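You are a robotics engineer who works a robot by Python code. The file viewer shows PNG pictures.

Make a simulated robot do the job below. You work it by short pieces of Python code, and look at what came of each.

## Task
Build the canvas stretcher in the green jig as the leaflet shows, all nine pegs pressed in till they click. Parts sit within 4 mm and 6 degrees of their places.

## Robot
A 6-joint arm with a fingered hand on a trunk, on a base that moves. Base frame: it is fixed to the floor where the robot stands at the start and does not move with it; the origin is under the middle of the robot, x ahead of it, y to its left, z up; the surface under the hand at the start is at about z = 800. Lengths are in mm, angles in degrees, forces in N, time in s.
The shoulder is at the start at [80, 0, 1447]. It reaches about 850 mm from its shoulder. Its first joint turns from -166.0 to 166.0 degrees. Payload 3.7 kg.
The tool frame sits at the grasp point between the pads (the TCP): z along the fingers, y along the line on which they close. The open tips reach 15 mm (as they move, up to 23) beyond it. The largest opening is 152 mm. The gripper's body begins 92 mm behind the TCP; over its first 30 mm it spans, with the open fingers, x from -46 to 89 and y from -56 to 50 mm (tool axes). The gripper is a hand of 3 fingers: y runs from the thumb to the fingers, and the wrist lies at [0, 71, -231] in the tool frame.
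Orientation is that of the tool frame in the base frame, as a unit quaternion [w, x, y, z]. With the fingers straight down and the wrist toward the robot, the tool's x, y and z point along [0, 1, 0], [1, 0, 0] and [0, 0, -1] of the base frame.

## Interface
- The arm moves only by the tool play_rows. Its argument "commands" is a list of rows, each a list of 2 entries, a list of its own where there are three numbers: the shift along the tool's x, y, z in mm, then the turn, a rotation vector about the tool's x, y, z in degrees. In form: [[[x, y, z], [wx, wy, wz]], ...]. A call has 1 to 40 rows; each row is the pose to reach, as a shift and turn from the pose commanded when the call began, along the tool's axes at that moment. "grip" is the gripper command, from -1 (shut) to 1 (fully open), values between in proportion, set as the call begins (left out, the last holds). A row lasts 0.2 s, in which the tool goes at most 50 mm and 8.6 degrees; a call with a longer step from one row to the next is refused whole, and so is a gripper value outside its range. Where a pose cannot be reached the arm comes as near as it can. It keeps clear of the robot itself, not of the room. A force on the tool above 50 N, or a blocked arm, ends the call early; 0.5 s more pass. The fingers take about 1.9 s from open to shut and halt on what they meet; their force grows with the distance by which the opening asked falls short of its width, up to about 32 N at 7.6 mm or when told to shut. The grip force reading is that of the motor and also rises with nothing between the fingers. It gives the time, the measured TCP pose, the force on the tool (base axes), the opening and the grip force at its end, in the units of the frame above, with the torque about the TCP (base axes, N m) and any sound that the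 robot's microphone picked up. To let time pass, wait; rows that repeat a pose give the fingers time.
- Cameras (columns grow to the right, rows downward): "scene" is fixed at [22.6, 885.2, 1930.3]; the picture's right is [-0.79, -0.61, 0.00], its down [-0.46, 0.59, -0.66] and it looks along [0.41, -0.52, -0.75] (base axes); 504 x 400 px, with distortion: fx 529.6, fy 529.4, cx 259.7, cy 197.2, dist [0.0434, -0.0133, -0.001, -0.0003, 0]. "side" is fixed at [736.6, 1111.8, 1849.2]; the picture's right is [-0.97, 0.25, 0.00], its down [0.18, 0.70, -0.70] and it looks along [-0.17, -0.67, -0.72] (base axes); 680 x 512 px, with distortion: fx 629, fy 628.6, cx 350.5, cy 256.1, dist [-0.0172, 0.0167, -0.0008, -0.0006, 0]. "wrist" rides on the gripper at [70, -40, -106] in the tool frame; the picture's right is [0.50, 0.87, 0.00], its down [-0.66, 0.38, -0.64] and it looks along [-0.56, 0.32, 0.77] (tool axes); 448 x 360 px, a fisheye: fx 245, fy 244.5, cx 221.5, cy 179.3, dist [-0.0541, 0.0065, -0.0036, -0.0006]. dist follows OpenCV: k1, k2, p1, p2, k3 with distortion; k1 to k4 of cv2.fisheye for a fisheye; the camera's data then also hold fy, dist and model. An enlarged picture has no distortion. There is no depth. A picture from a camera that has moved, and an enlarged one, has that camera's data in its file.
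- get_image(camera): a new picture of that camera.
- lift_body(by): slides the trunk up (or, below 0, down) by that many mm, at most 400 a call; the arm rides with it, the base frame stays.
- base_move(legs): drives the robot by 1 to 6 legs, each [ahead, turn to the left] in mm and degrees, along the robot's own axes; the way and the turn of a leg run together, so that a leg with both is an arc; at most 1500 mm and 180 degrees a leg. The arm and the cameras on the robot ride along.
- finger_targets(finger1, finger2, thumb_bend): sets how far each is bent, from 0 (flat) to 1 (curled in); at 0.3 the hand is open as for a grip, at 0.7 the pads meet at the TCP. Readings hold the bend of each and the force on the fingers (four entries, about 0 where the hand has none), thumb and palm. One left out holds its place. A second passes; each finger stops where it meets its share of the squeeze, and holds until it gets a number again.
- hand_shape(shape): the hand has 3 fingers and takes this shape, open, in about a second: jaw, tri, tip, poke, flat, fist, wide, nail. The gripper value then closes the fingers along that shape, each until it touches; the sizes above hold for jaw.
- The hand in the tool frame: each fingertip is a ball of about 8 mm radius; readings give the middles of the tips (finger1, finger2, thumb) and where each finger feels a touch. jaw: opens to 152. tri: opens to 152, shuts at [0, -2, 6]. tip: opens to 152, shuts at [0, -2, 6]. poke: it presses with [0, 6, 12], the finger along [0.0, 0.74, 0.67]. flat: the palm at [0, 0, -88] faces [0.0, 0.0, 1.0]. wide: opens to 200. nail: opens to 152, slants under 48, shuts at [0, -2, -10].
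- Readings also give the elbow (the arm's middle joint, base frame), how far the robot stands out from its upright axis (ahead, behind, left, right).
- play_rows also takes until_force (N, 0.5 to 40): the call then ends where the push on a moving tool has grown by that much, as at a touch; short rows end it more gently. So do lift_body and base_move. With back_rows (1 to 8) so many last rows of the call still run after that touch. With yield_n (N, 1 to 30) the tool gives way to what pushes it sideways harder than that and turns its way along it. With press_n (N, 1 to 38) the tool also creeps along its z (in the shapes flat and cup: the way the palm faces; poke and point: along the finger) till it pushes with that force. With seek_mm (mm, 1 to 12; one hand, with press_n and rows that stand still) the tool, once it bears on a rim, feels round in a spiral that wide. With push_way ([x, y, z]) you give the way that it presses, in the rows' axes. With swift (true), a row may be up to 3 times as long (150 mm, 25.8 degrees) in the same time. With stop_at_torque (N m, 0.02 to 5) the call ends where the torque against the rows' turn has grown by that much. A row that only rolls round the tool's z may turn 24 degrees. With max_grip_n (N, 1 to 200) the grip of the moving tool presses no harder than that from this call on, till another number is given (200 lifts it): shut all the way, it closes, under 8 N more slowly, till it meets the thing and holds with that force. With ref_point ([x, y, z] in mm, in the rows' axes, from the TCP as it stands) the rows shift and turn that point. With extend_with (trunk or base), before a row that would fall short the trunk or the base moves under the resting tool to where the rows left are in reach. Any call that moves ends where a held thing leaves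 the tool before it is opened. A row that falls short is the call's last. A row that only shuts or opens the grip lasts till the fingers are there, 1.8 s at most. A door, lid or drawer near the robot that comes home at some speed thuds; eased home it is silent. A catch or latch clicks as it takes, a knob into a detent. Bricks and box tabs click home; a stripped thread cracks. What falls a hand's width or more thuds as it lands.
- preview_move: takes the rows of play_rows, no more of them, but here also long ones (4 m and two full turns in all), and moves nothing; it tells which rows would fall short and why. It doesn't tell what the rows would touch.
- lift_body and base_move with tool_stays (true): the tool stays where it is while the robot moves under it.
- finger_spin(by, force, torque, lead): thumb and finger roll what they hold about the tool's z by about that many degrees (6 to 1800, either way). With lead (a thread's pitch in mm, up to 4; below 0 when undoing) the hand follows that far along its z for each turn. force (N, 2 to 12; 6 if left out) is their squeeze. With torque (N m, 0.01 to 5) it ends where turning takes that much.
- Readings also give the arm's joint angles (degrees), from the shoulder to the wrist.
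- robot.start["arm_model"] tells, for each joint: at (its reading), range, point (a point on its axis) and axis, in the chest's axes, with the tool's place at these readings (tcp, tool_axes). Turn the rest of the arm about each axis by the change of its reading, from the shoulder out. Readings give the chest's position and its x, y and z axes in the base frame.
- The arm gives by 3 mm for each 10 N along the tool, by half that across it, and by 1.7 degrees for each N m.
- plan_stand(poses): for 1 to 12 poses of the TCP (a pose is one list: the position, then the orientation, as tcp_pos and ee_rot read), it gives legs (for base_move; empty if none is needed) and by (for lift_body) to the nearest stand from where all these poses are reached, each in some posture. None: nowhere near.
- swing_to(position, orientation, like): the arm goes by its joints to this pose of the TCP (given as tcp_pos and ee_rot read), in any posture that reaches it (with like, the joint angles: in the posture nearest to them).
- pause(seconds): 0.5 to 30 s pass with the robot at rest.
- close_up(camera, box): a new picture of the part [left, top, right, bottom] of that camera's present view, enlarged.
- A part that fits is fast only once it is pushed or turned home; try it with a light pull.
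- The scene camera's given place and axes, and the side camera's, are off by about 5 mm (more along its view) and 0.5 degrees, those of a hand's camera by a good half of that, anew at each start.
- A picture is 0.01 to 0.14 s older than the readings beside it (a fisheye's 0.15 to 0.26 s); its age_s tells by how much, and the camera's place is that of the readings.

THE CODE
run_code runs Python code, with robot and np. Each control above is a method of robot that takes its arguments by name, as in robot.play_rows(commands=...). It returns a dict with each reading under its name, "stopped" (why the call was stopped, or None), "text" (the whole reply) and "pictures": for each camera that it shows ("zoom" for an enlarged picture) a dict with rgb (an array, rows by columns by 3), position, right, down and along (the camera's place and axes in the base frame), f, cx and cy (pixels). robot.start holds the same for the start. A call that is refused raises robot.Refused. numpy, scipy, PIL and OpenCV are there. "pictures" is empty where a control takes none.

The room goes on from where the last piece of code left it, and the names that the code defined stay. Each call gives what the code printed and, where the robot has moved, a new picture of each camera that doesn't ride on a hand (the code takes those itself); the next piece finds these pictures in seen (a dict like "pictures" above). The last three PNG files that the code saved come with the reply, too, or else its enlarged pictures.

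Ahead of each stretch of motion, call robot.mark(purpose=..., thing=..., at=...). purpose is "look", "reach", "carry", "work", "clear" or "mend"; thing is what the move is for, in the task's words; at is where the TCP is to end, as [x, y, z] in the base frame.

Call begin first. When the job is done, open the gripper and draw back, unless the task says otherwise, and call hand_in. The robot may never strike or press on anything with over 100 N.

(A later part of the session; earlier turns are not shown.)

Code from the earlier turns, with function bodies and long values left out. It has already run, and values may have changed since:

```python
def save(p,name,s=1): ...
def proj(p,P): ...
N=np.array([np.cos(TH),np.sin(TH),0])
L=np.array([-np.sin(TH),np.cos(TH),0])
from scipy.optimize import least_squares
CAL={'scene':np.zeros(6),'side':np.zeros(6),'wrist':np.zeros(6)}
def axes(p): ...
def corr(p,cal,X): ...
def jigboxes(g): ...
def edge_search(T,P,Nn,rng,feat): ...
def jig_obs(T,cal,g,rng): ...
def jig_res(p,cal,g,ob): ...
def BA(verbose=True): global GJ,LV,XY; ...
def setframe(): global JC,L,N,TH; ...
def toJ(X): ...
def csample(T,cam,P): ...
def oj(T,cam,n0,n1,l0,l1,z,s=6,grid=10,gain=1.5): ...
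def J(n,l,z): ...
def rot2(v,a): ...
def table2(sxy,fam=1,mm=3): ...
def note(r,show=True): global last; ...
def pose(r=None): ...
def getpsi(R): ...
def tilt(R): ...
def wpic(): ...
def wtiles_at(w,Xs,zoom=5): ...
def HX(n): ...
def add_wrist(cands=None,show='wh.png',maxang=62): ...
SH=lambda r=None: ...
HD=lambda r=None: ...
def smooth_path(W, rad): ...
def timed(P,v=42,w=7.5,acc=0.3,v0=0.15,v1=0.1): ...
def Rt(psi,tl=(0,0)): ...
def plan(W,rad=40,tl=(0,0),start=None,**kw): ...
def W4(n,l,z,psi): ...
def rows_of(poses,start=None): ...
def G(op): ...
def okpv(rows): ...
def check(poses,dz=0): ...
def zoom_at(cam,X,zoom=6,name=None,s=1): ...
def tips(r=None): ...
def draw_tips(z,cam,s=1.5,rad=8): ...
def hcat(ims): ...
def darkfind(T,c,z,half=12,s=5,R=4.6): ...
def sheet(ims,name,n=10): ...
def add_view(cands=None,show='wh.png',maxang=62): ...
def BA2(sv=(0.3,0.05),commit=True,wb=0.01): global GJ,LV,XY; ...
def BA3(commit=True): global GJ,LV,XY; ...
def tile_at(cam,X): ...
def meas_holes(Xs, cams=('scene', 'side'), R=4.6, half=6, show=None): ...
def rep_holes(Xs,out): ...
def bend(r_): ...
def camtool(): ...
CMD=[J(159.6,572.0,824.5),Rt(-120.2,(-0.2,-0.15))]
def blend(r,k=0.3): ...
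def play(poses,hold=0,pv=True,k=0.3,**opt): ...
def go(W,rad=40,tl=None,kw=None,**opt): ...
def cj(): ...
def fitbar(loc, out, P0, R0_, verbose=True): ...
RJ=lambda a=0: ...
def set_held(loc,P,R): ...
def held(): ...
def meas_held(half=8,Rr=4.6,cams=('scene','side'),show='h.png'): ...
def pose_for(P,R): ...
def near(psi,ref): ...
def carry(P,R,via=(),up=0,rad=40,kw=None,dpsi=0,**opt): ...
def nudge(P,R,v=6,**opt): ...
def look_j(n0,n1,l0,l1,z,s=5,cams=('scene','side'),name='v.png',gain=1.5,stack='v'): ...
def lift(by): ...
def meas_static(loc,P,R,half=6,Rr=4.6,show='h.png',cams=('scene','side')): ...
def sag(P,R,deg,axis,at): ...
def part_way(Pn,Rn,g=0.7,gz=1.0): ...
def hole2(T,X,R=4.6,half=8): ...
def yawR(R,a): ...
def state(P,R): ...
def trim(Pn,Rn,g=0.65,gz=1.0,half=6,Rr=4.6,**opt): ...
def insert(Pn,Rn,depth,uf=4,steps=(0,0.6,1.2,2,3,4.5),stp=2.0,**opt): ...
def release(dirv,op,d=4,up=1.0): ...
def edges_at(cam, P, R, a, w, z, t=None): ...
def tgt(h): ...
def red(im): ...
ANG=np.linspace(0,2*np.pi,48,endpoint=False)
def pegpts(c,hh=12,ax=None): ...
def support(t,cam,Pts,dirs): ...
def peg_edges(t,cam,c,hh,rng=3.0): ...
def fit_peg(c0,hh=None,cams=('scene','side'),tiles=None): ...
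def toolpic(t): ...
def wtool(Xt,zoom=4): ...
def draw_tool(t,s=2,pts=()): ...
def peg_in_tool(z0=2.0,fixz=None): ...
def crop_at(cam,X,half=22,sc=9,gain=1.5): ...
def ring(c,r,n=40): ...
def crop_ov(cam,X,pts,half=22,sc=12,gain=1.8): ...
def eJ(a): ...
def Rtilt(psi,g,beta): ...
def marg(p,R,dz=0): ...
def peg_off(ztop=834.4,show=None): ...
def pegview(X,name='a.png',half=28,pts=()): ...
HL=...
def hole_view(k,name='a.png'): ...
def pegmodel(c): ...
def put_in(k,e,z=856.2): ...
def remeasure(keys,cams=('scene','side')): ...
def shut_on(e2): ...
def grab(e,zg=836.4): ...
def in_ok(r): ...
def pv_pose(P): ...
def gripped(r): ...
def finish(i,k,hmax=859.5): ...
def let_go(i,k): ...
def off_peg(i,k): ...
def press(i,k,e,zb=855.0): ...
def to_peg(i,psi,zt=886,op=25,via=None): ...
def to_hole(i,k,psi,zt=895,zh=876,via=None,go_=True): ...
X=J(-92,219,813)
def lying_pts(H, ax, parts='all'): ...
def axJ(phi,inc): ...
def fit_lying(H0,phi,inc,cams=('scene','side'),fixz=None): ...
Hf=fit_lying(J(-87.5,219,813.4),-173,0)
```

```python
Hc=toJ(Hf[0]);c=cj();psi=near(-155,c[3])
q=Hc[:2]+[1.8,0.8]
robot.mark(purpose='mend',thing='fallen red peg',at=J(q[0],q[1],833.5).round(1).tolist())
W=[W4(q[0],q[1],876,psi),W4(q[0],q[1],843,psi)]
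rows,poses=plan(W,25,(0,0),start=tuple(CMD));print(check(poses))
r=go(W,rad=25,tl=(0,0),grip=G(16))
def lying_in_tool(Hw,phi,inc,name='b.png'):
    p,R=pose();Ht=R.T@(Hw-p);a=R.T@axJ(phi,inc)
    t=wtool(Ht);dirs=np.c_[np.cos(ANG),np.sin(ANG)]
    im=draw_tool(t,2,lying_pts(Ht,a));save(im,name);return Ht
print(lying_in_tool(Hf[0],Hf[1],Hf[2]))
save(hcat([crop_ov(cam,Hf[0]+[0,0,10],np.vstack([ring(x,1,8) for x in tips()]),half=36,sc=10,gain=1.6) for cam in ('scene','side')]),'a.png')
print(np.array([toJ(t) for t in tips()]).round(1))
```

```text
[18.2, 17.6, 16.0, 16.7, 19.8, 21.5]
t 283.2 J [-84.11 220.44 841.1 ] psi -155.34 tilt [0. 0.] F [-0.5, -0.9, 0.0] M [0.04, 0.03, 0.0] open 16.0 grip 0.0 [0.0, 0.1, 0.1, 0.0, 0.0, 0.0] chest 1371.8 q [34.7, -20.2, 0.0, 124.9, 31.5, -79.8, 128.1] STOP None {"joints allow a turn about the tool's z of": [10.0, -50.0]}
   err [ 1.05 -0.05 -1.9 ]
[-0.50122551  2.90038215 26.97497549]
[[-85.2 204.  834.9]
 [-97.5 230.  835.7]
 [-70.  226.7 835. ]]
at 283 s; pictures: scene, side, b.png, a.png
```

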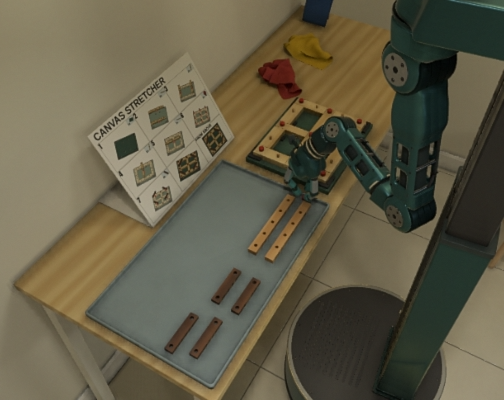

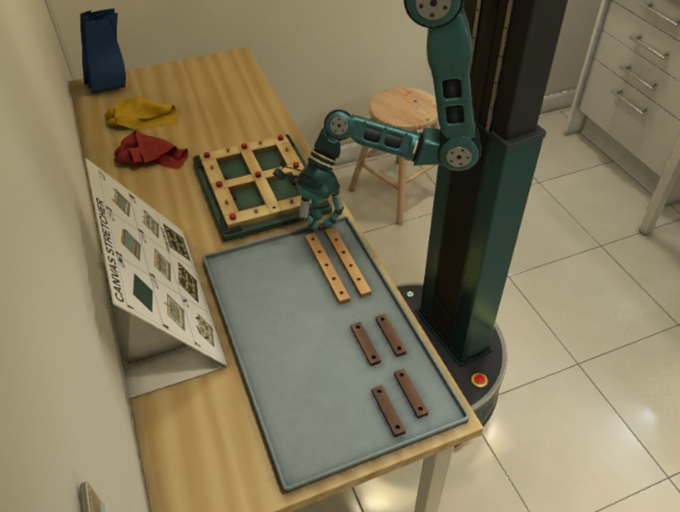

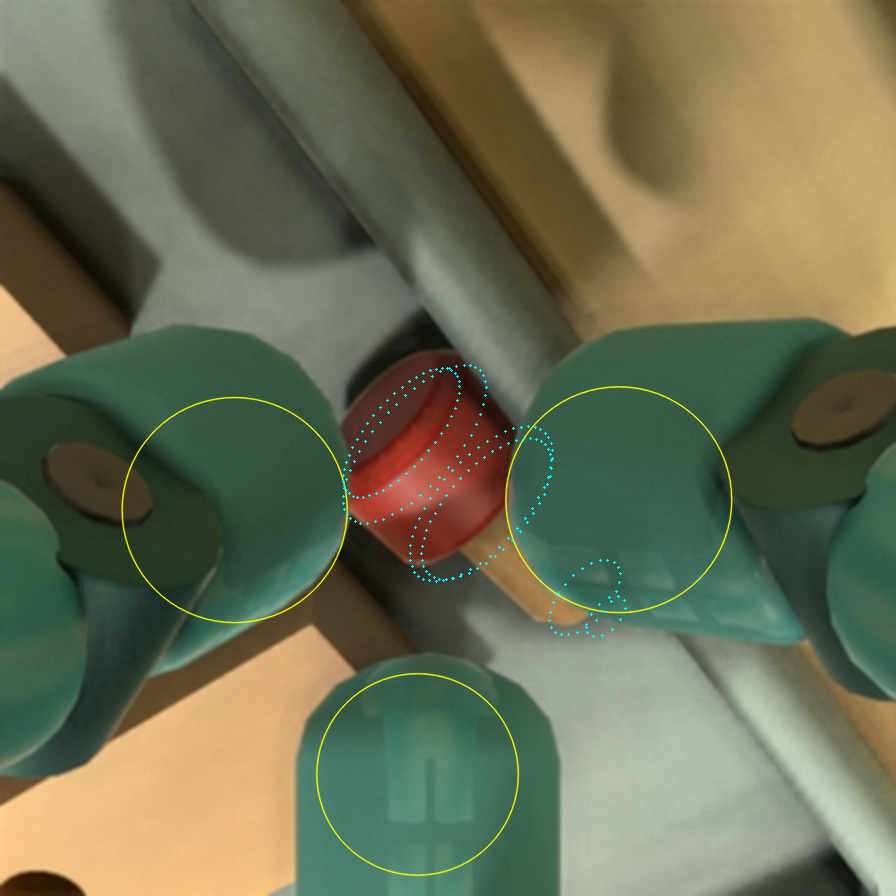

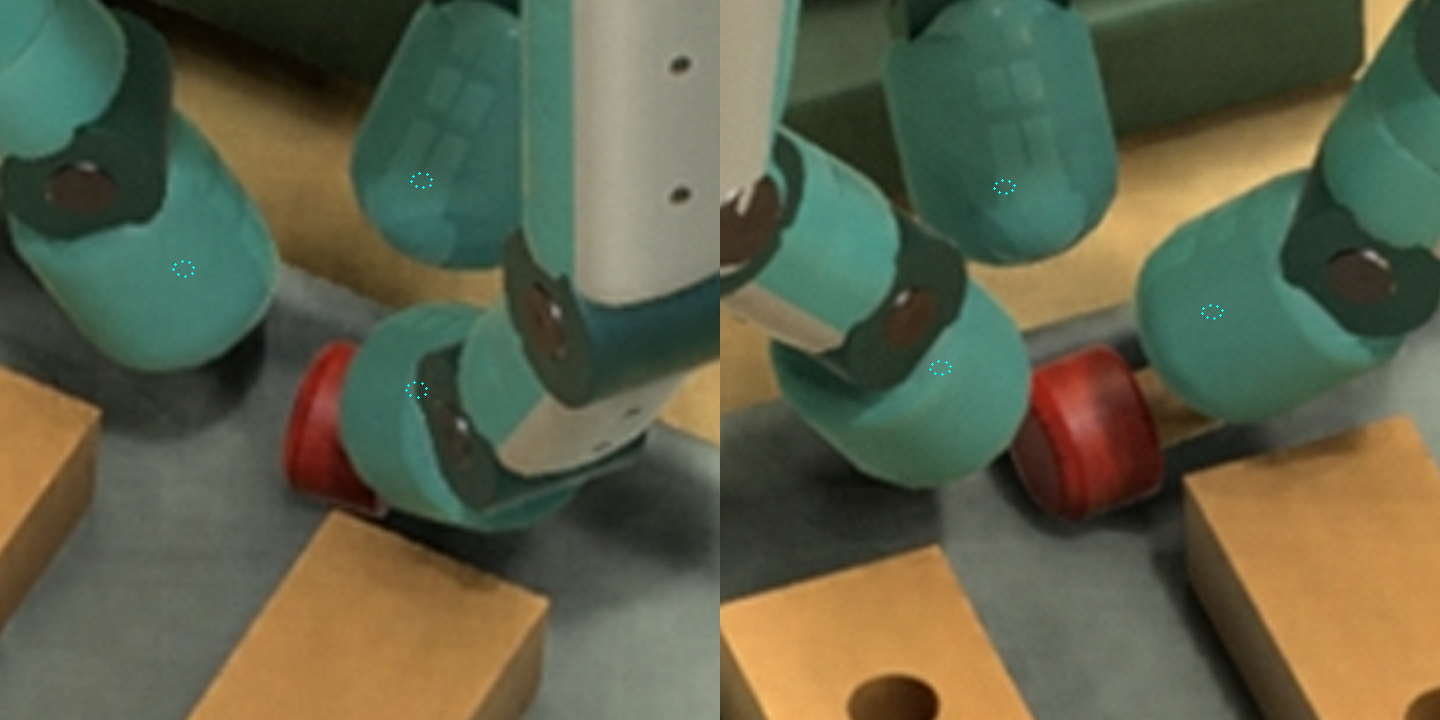

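```python
c=cj();print(c)
r=go([W4(c[0],c[1],833.8,c[3])],kw=dict(v=4,v0=0.8,v1=0.5),until_force=2)
print(r['fingertips'],r.get('touch'))
print(lying_in_tool(Hf[0],Hf[1],Hf[2]))
save(hcat([crop_ov(cam,Hf[0]+[0,0,5],np.vstack([ring(x,1,8) for x in tips()]),half=30,sc=12,gain=1.6) for cam in ('scene','side')]),'a.png')
```

```text
[ -84.84348087  220.47117373  842.43       -155.10301937]
t 284.6 J [-85.58 220.04 833.5 ] psi -155.34 tilt [-0.07 -0.09] F [-1.3, -0.3, 0.7] M [-0.02, 0.01, 0.01] open 16.0 grip 0.0 [0.3, 0.0, 0.0, 0.0, 0.0, 0.0] chest 1371.8 q [34.8, -20.6, 0.0, 123.6, 31.7, -78.3, 127.2] STOP stopped in row 3: the force on the tool changed by as much as was asked; the commanded pose now lies on the row's line, as far along as the tool got {"joints allow a turn about the tool's z of": [0.0, -50.0], 'stopped in row 3': "the force on the tool changed by as much as was asked; the commanded pose now lies on the row's line, as far along as the tool got"}
[[14.5, 7.8, 6.2], [-14.3, 8.2, 5.4], [0.2, -15.4, 6.1]] None
[-0.28864098  1.41594297 19.37314672]
at 285 s; pictures: scene, side, b.png, a.png
```

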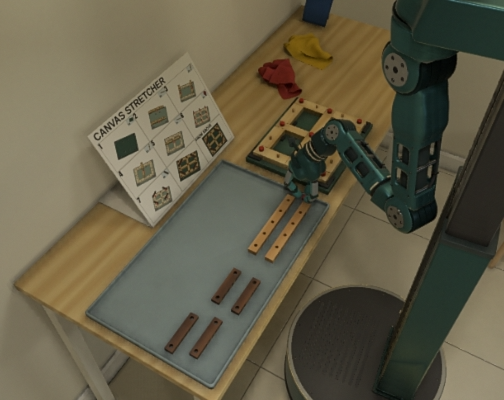

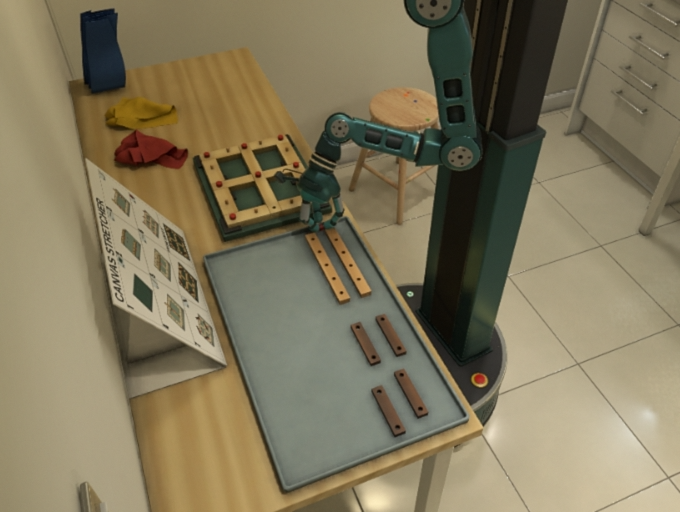

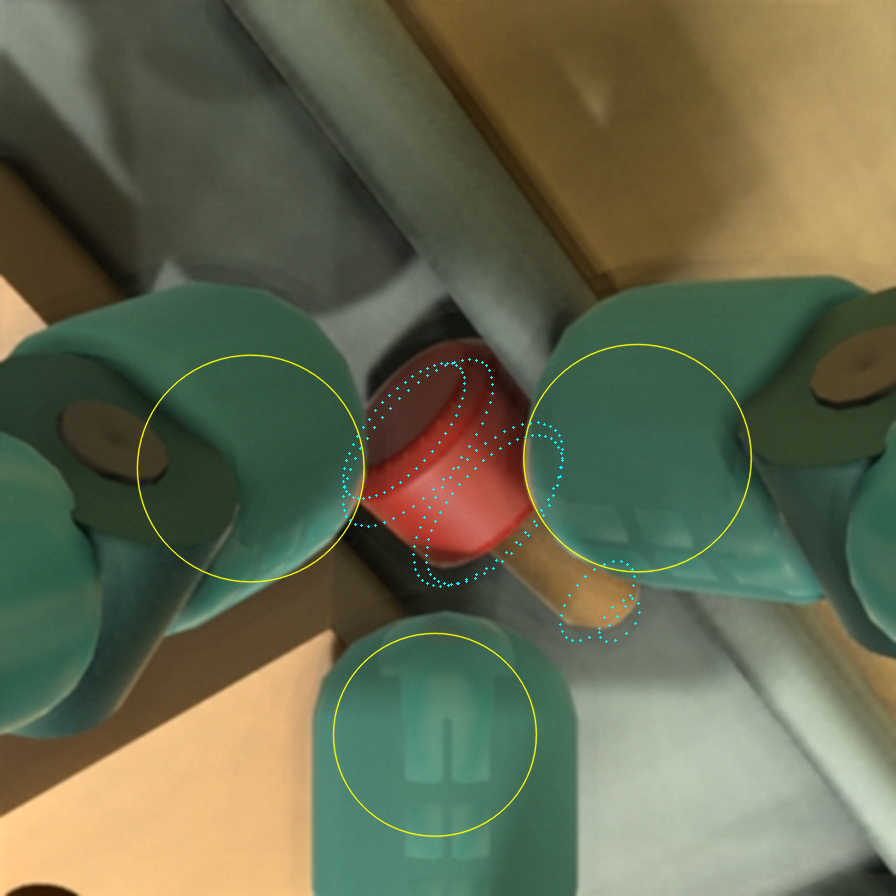

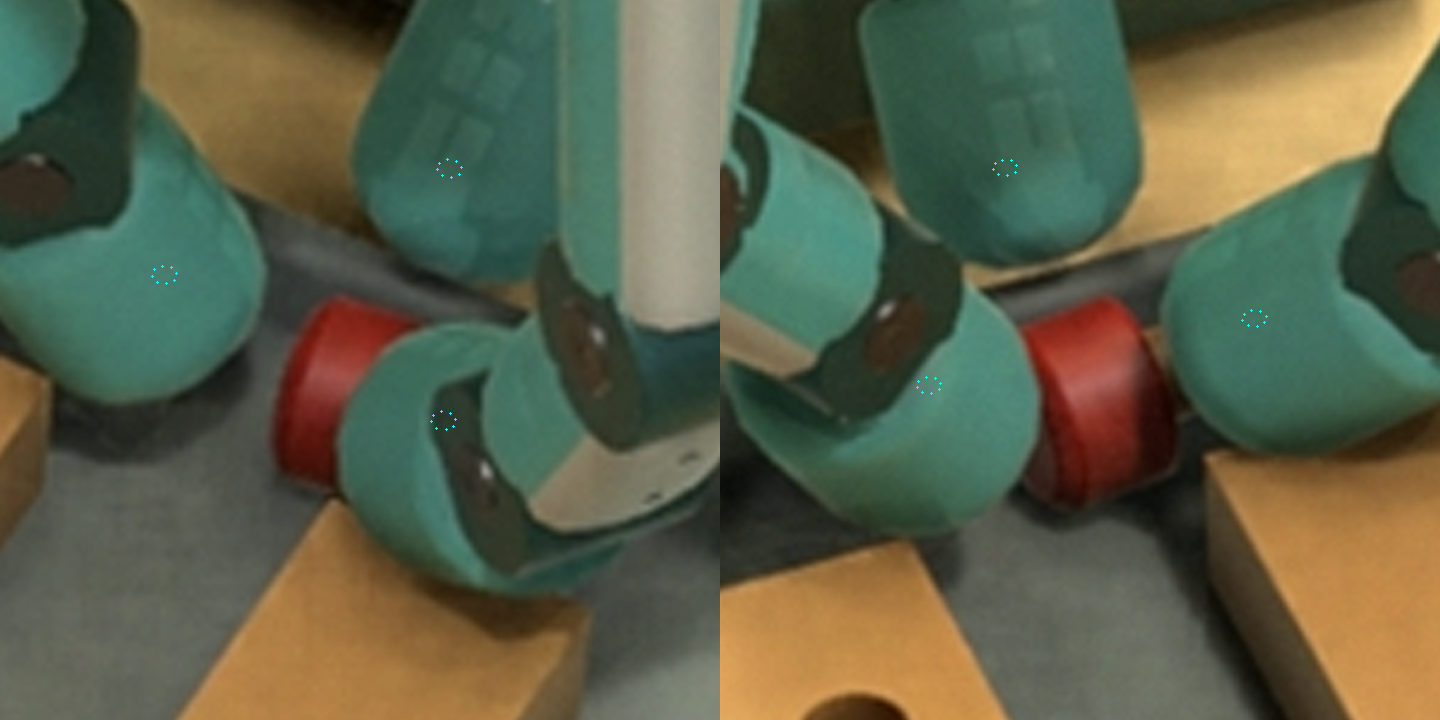

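```python
r=play([tuple(CMD)],hold=4,grip=-1,max_grip_n=2.5,k=0)
print(r['fingertips'],r.get('touch'))
print(lying_in_tool(Hf[0],Hf[1],Hf[2]))
save(hcat([crop_ov(cam,Hf[0]+[0,0,5],lying_pts(Hf[0],axJ(Hf[1],Hf[2]))[::2],half=30,sc=12,gain=1.6) for cam in ('scene','side')]),'a.png')
```

```text
t 286.2 J [-84.93 220.35 835.2 ] psi -155.34 tilt [-0.07 -0.09] F [0.3, -1.1, 2.6] M [-0.02, -0.01, -0.01] open 0.2 grip 2.5 [4.1, 2.7, 0.0, 0.0, 0.0, 0.0] chest 1370.8 q [34.8, -20.5, 0.0, 123.7, 31.7, -78.4, 127.2] STOP None {'mean force': [-0.17, -0.16, 1.68], 'touch': [[4.3, 4.3, 12.1], [-4.8, 1.5, 11.3], None], "joints allow a turn about the tool's z of": [0.0, -50.0]}
   err [0.65 0.31 1.7 ]
[[7.0, 4.3, 7.8], [-8.1, 4.2, 6.6], [0.7, -7.7, 7.0]] [[4.3, 4.3, 12.1], [-4.8, 1.5, 11.3], None]
[-0.27681919  2.13853558 21.07247605]
at 286 s; pictures: scene, side, b.png, a.png
```

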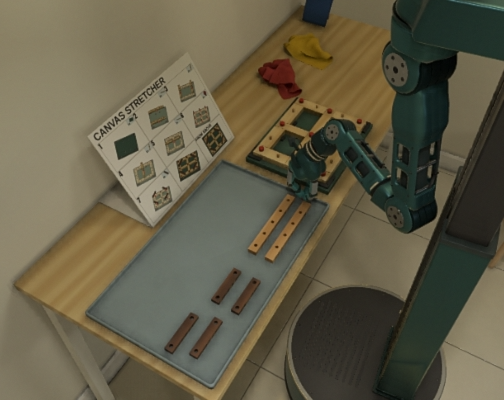

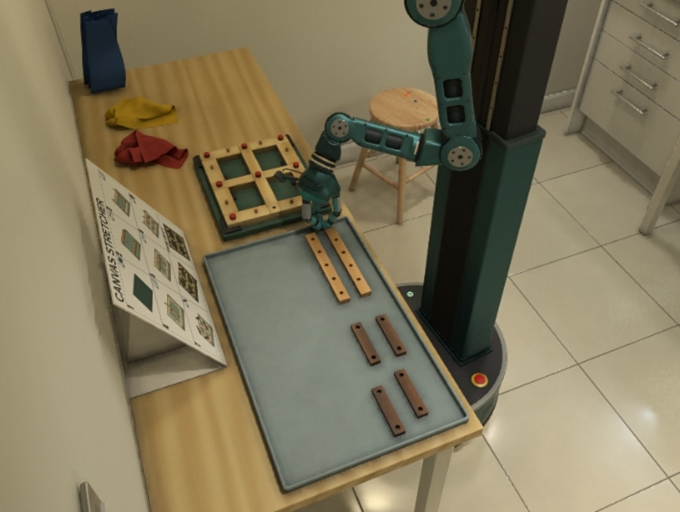

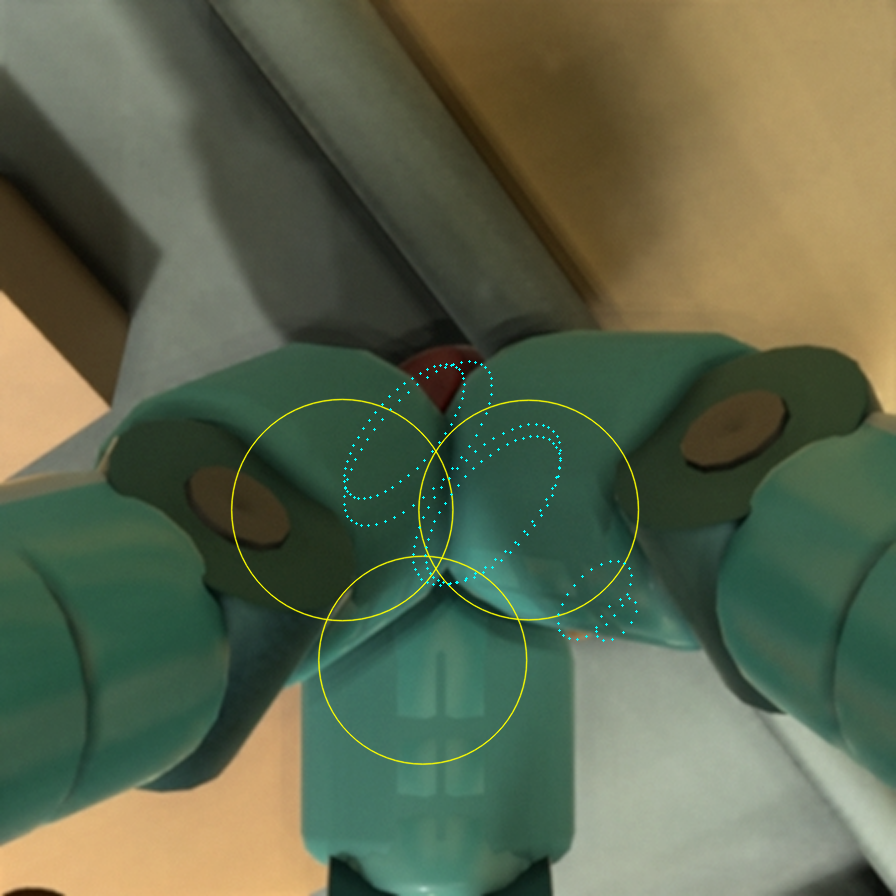

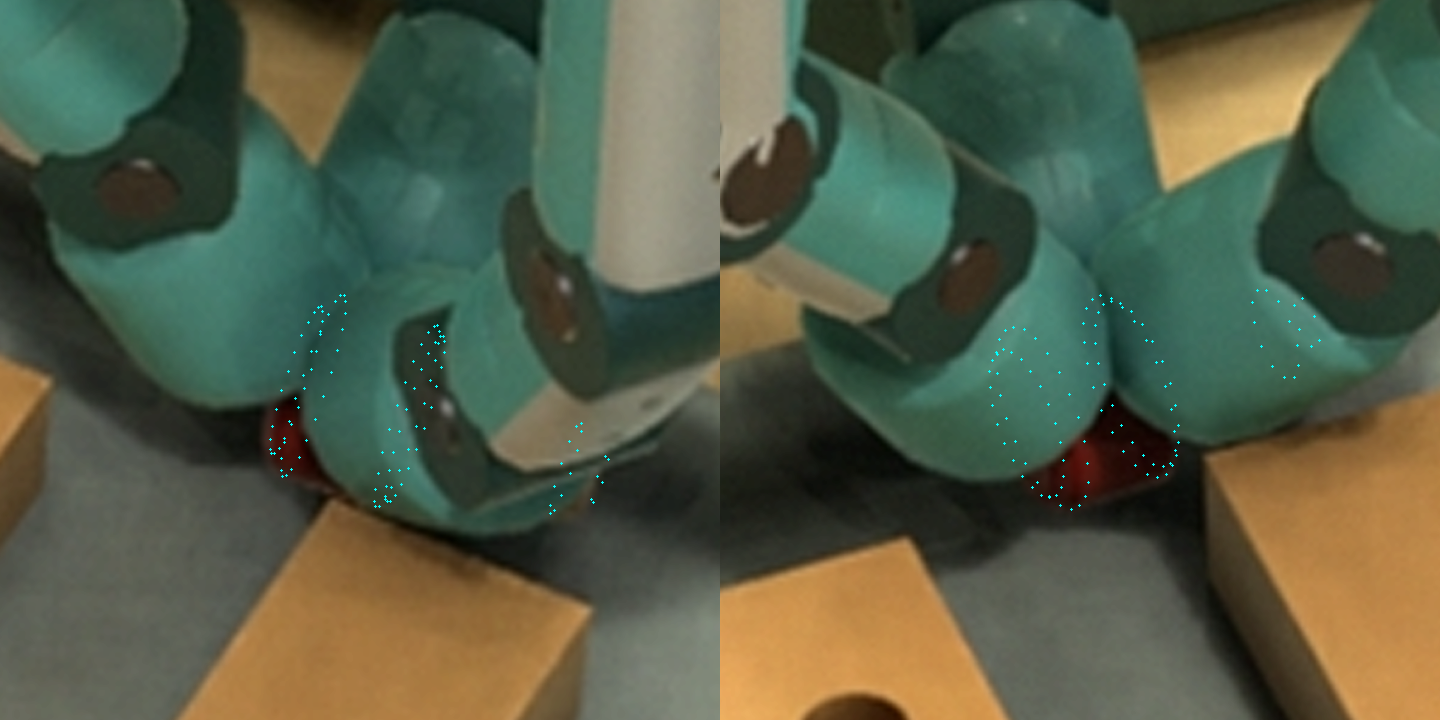

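```python
c=cj();print(c)
robot.mark(purpose='mend',thing='fallen red peg',at=J(2,262,834).round(1).tolist())
r=go([W4(c[0]+25,c[1]+1,c[2]-0.3,c[3])],kw=dict(v=6,v0=0.3,v1=0.4))
print(r['fingertips'],r.get('touch'))
Hn=Hf[0]+25*N+1*L
print(lying_in_tool(Hn,Hf[1],Hf[2]))
save(hcat([crop_ov(cam,Hn+[0,0,5],lying_pts(Hn,axJ(Hf[1],Hf[2]))[::2],half=36,sc=10,gain=1.8) for cam in ('scene','side')]),'a.png')
```

```text
[ -85.58083396  220.0363127   833.5        -155.34339791]
t 287.7 J [-59.72 223.84 835.7 ] psi -155.50 tilt [0.21 0.28] F [-2.8, 2.8, 9.4] M [0.07, 0.2, -0.03] open 0.1 grip 2.4 [0.0, 15.2, 0.0, 0.0, 0.0, 0.0] chest 1371.1 q [31.0, -16.4, 0.0, 121.1, 29.9, -78.1, 131.6] STOP None {'touch': [None, [-5.6, 9.6, 10.7], None], "joints allow a turn about the tool's z of": [30.0, -50.0]}
   err [0.86 2.8  2.5 ]
[[6.7, 3.5, 5.8], [-8.1, 3.9, 4.7], [-0.4, -8.1, 6.0]] [None, [-5.6, 9.6, 10.7], None]
[ 2.05292631  3.28148763 21.57406344]
at 288 s; pictures: scene, side, b.png, a.png
```

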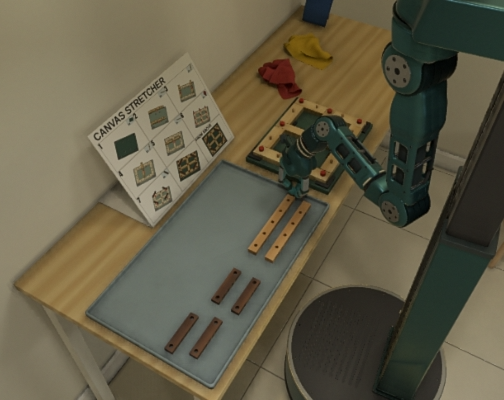

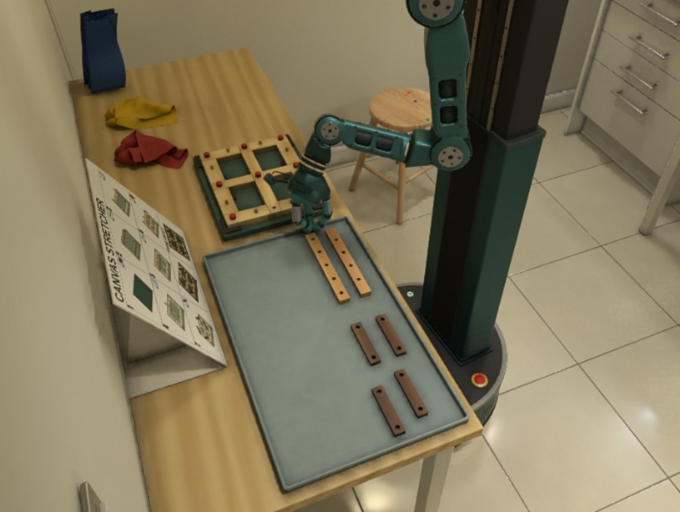

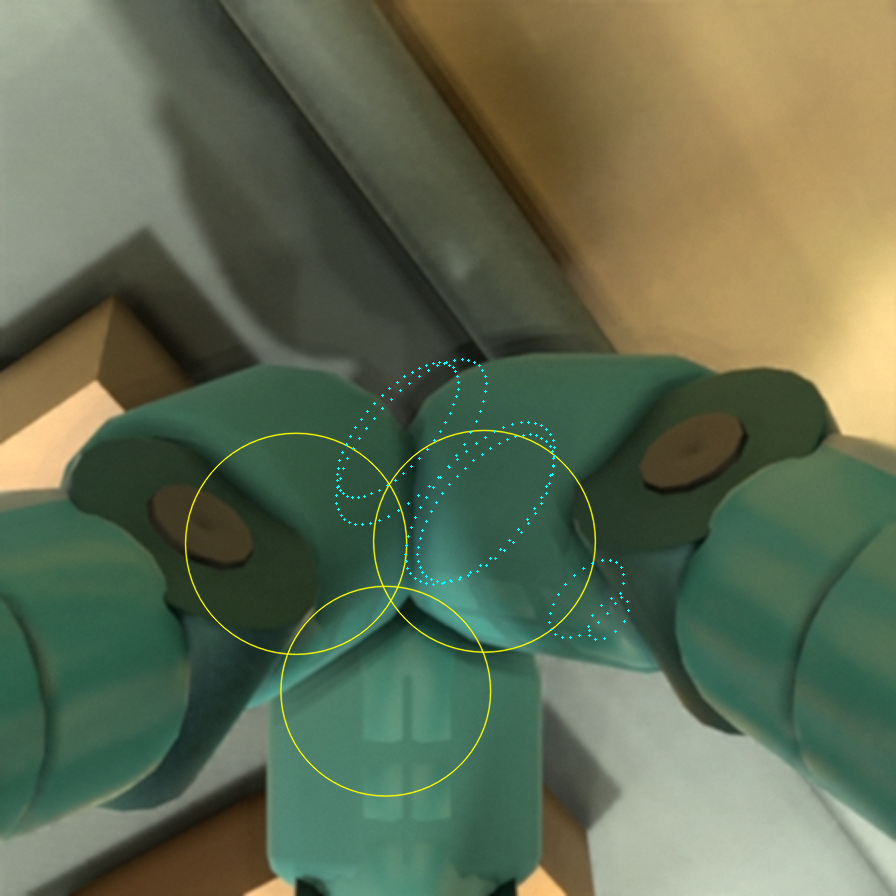

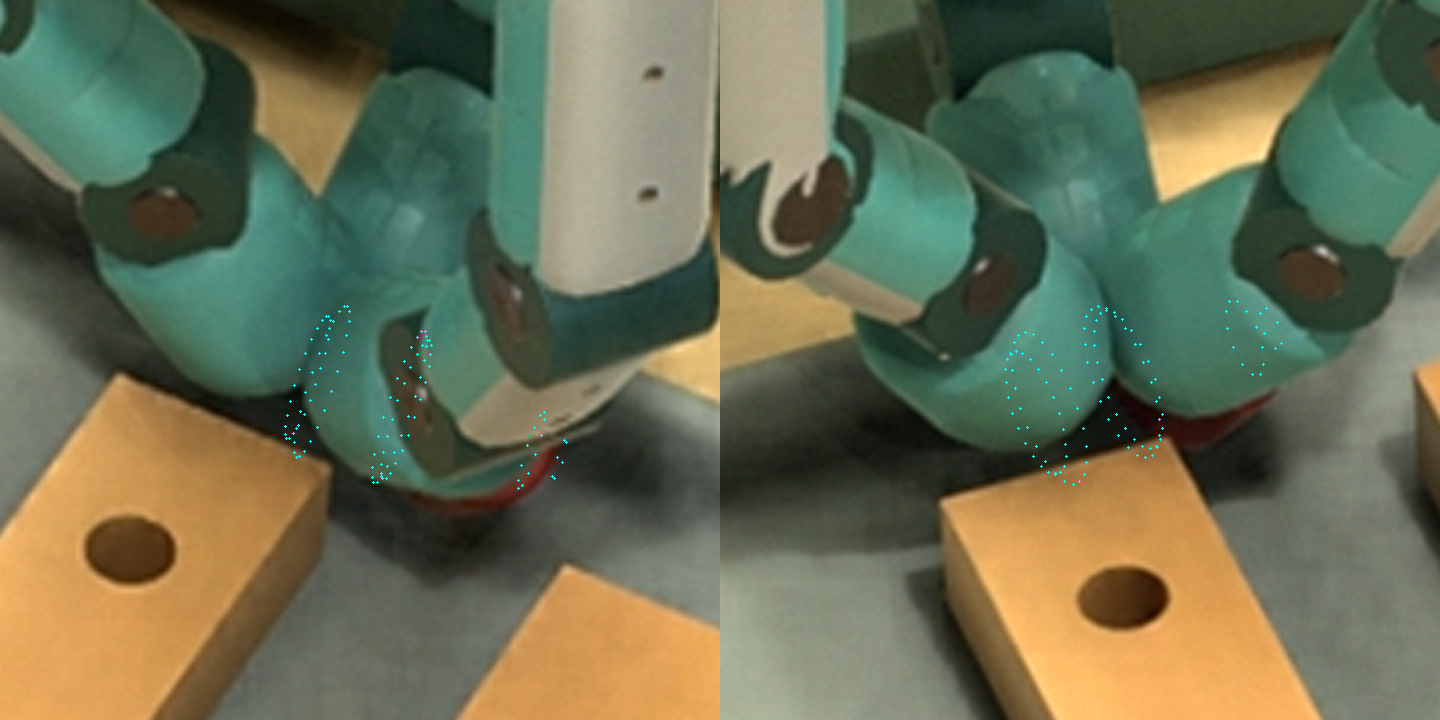

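```python
X=J(-72,221,815)
save(hcat([crop_ov(cam,X,np.vstack([ring(x,0.5,6) for x in [pose()[0]+pose()[1]@np.array(last['touch'][1])]]),half=26,sc=16,gain=2.6) for cam in ('scene','side')]),'a.png')
print(toJ(pose()[0]+pose()[1]@np.array(last['touch'][1])))
t=wtool([0,10,20],zoom=3);save(draw_tool(t,2),'b.png')
```

```text
[-70.82781241 224.98922222 825.05740611]
at 288 s; pictures: a.png, b.png
```

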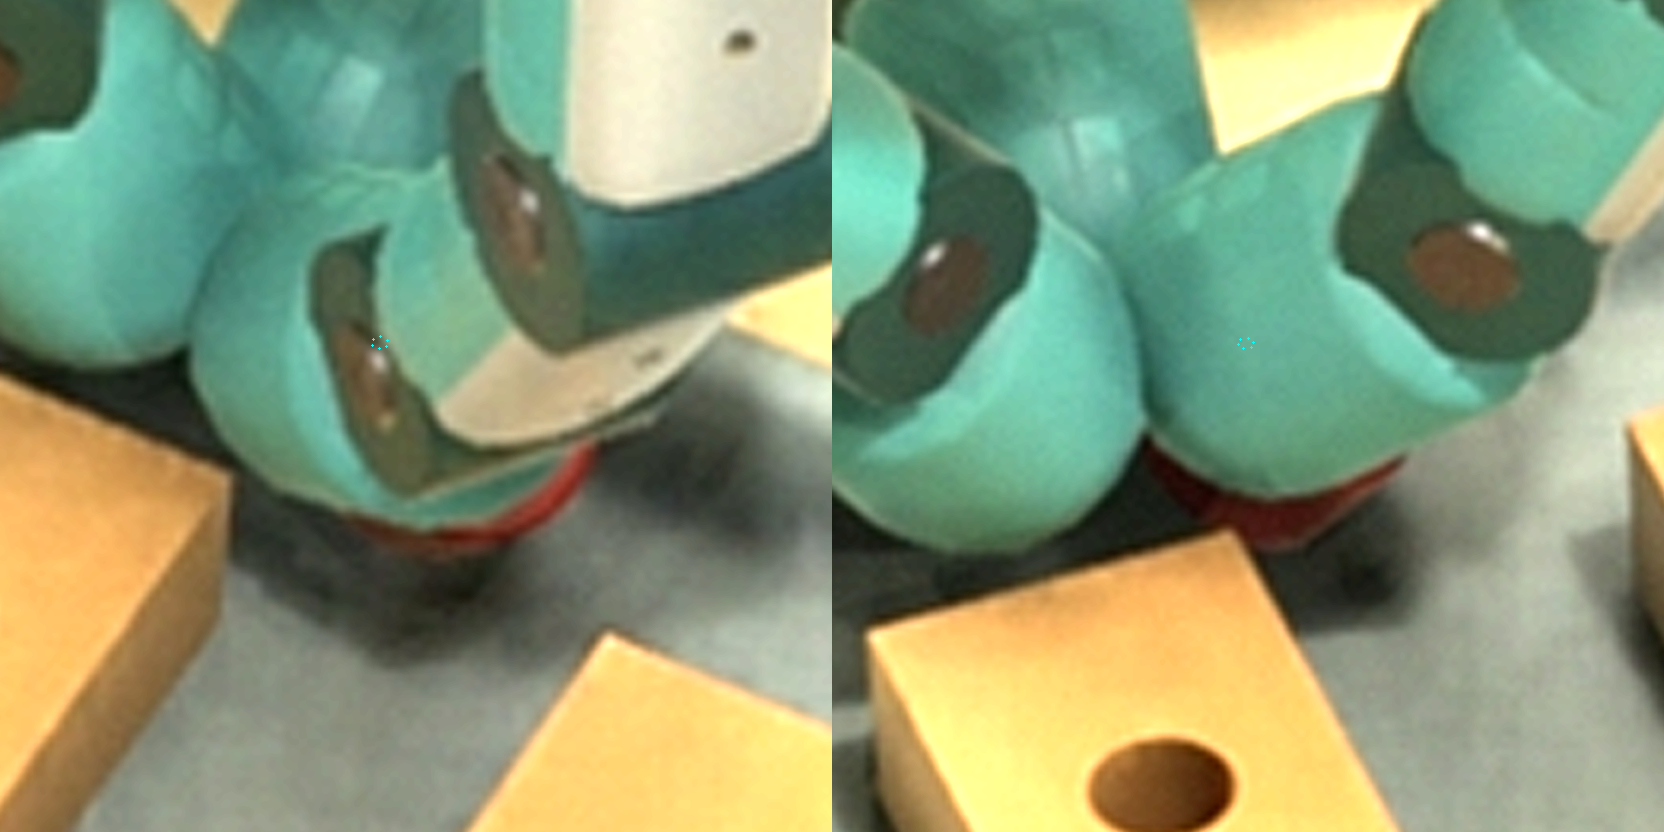

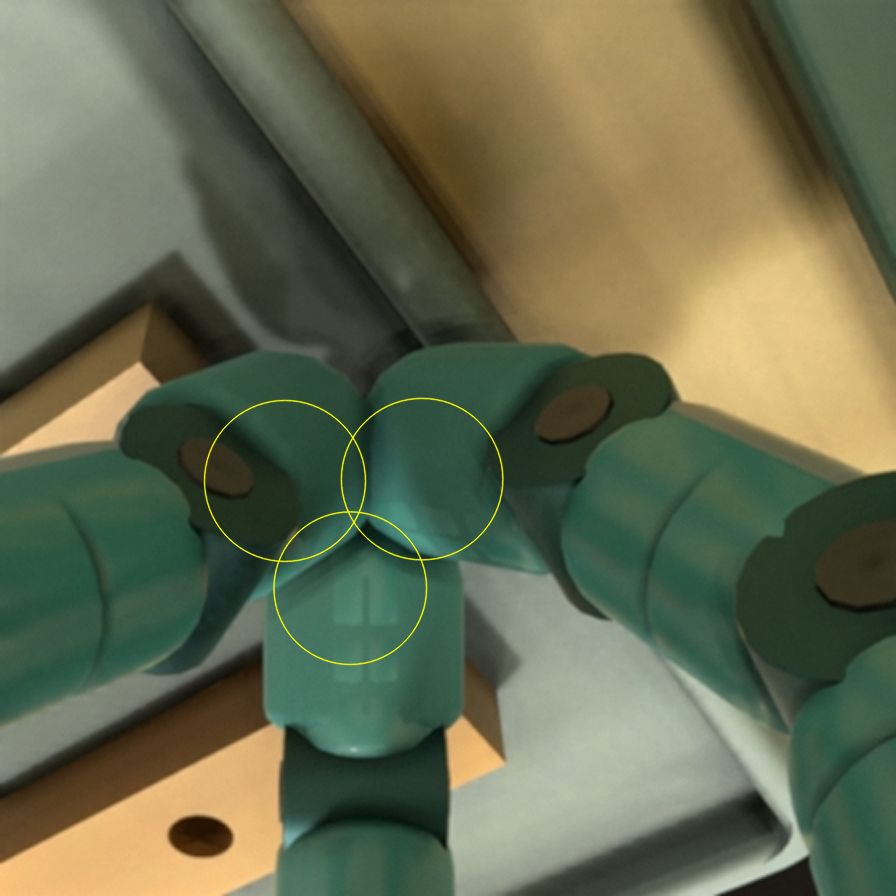

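```python
X=J(-72,221,815);obs={}
def crop_uv(cam,X,P,half=26,sc=16):
    z=ZT[cam];Xn=corr(z,CAL[cam],np.atleast_2d(X));u,v=proj(z,Xn)[0];k=z['f']/((Xn[0]-z['position'])@z['along']);n=int(2*half*sc)
    return (proj(z,corr(z,CAL[cam],np.array(P)))-[u,v])*sc/k+(n-1)/2
ZT={cam:zoom_at(cam,X) for cam in ('scene','side')}
obs={'scene':np.array([(347,517),(390,545),(450,557),(510,543),(560,510),(592,470),(598,450)],float),
     'side':np.array([(1146,445),(1180,492),(1215,528),(1262,548),(1295,543),(1350,507),(1403,465)],float)-[832,0]}
from scipy.spatial import ConvexHull
def res(x):
    P=lying_pts(J(*x[:3]),axJ(x[3],x[4]),'head');o=[]
    for cam in obs:
        hull=ConvexHull(crop_uv(cam,X,P));o+=list((obs[cam]@hull.equations[:,:2].T+hull.equations[:,2]).max(1)/16)
    return np.r_[o,(P[:,2].min()-806)*1.0]
for inc0 in (-20,-45,-70):
  for ph0 in (-200,-170,-140):
    s=least_squares(res,[-72,221,814,ph0,inc0]);print(s.x.round(1),round(s.cost,3))
```

```text
[ -74.2  219.8  814.2 -219.6  -51.4] 0.109
[ -73.7  218.7  813.  -165.7  -18.6] 6.119
[ -73.7  218.7  813.  -165.5  -18.2] 6.119
[ -74.2  219.8  814.2 -219.6  -51.4] 0.109
[ -74.2  219.8  814.2 -219.6  -51.4] 0.109
[ -74.2  219.8  814.2 -219.6  -51.4] 0.109
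[ -74.4  220.2  814.3 -266.5  -48.8] 0.656
[ -74.2  219.8  814.2 -219.6  -51.4] 0.109
[ -74.4  220.2  814.3 -267.5  -48.6] 0.655
at 288 s; pictures: 1589_zoom.png, 1590_zoom.png
```

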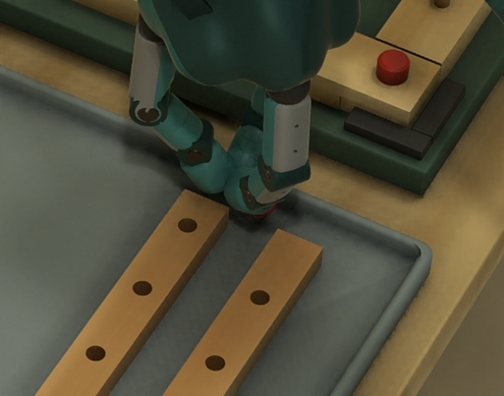

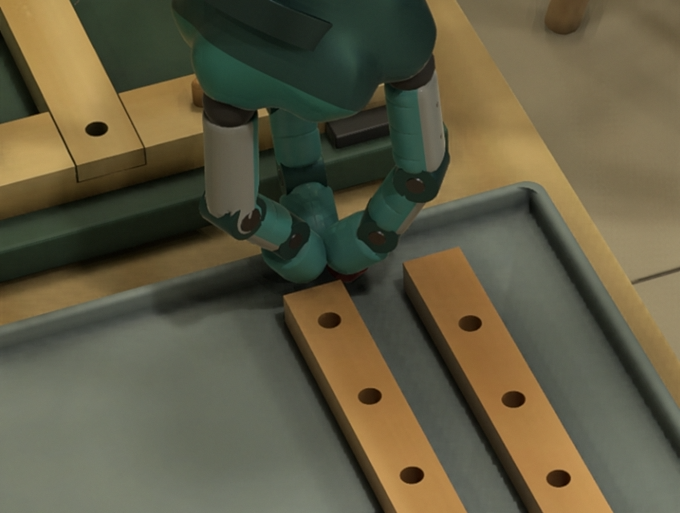

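```python
c=cj();R=CMD[1].copy();print(c)
robot.mark(purpose='mend',thing='fallen red peg',at=J(c[0]+6,c[1]-3,856).round(1).tolist())
P=[(J(c[0]+dn,c[1]+dl,z),R) for dn,dl,z in ((1.5,-1,834.5),(3,-2,836),(4.5,-3,838),(6,-3.5,842),(6,-3.5,850),(6,-3.5,856))]
r=play(P)
X=J(-76,221,815)
save(hcat([crop_ov(cam,X,[],half=34,sc=11,gain=2.0) for cam in ('scene','side')]),'a.png')
t=wtool([0,15,35],zoom=3);save(draw_tool(t,1.5),'b.png')
```

```text
[ -60.58083396  221.0363127   833.2        -155.34339791]
t 289.4 J [-52.43 217.38 856.9 ] psi -155.34 tilt [-0.07 -0.09] F [0.2, 0.7, 0.1] M [0.0, -0.01, 0.02] open 0.0 grip 2.7 [0.1, 0.1, 0.0, 0.1, 0.1, 0.0] chest 1371.2 q [31.1, -14.7, 0.0, 124.3, 29.6, -82.1, 133.6] STOP None {"joints allow a turn about the tool's z of": [30.0, -50.0]}
   err [ 2.15 -0.16  0.9 ]
at 289 s; pictures: scene, side, a.png, b.png
```

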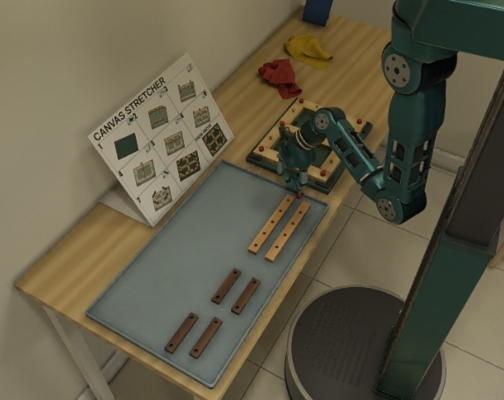

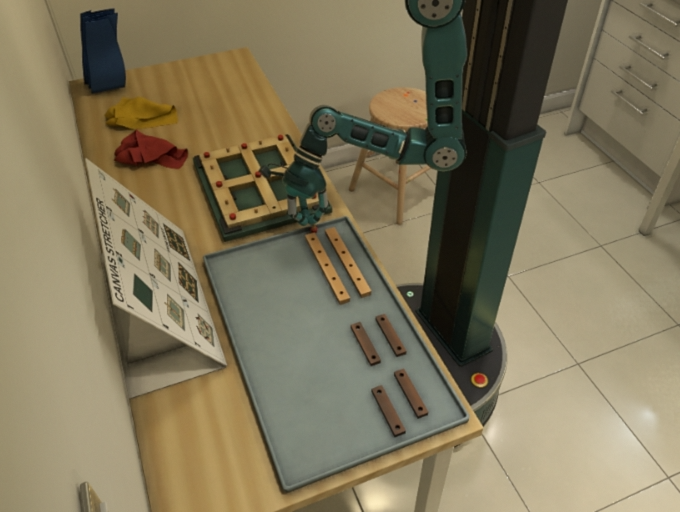

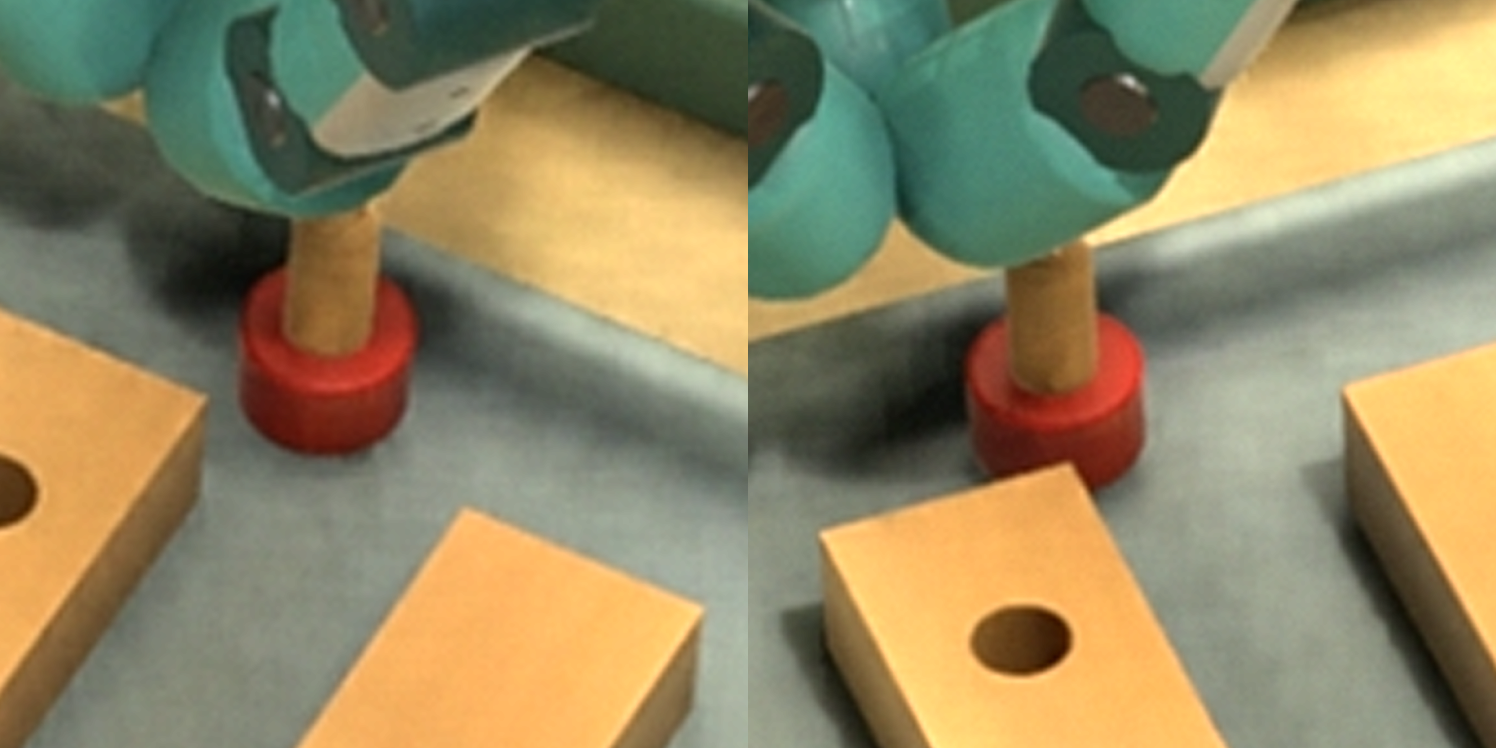

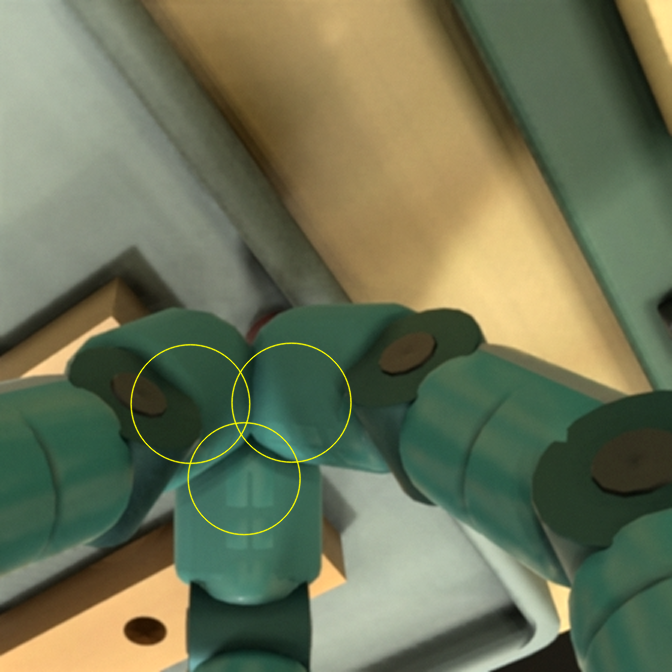

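```python
def fit_head(H0,ax,cams=('scene','side'),fixz=None):
    E={}
    for cam in cams:
        t=tile_at(cam,H0);e=peg_edges(t,cam,H0+[0,0,5],10)
        if e: E[cam]=(t,e)
    def f(x):
        P=lying_pts(H0+x[:3],ax,'head')
        return np.r_[np.concatenate([(support(t,cam,P,e[0])[0]-e[1])/e[2]+x[3] for cam,(t,e) in E.items()]),x[:3]*0.01,x[3],0 if fixz is None else (H0[2]+x[2]-fixz)*5]
    s=least_squares(f,[0,0,0,0],loss='cauchy',f_scale=0.2)
    return H0+s.x[:3],float(np.median(abs(s.fun))),list(E)
Hs=fit_head(J(-69,219,811.2),np.array([0,0,1.]),fixz=811.2);print(toJ(Hs[0]),Hs[1:])
q=toJ(Hs[0])[:2]+[1.2,0.6];c=cj()
robot.mark(purpose='mend',thing='fallen red peg',at=J(q[0],q[1],834).round(1).tolist())
r=go([W4(q[0],q[1],853,c[3])],kw=dict(v=8),grip=G(18),hold=1)
print(lying_in_tool(Hs[0],0,-90))
save(hcat([crop_ov(cam,Hs[0]+[0,0,14],lying_pts(Hs[0],np.array([0,0,1.]))[::2],half=34,sc=11,gain=2.0) for cam in ('scene','side')]),'a.png')
```

```text
[-70.15626038 218.85938722 811.61108162] (0.12725012892524765, ['scene', 'side'])
t 290.6 J [-68.17 219.65 853.2 ] psi -155.34 tilt [-0.07 -0.09] F [0.3, 0.6, -0.3] M [0.05, -0.01, -0.02] open 17.5 grip 0.0 [0.0, 0.1, 0.0, 0.1, 0.0, 0.0] chest 1371.2 q [32.5, -17.6, 0.0, 125.8, 30.3, -81.6, 131.8] STOP None {"joints allow a turn about the tool's z of": [30.0, -50.0]}
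   err [0.79 0.19 0.2 ]
[-0.18079359  2.17616812 41.5865921 ]
at 291 s; pictures: scene, side, b.png, a.png
```

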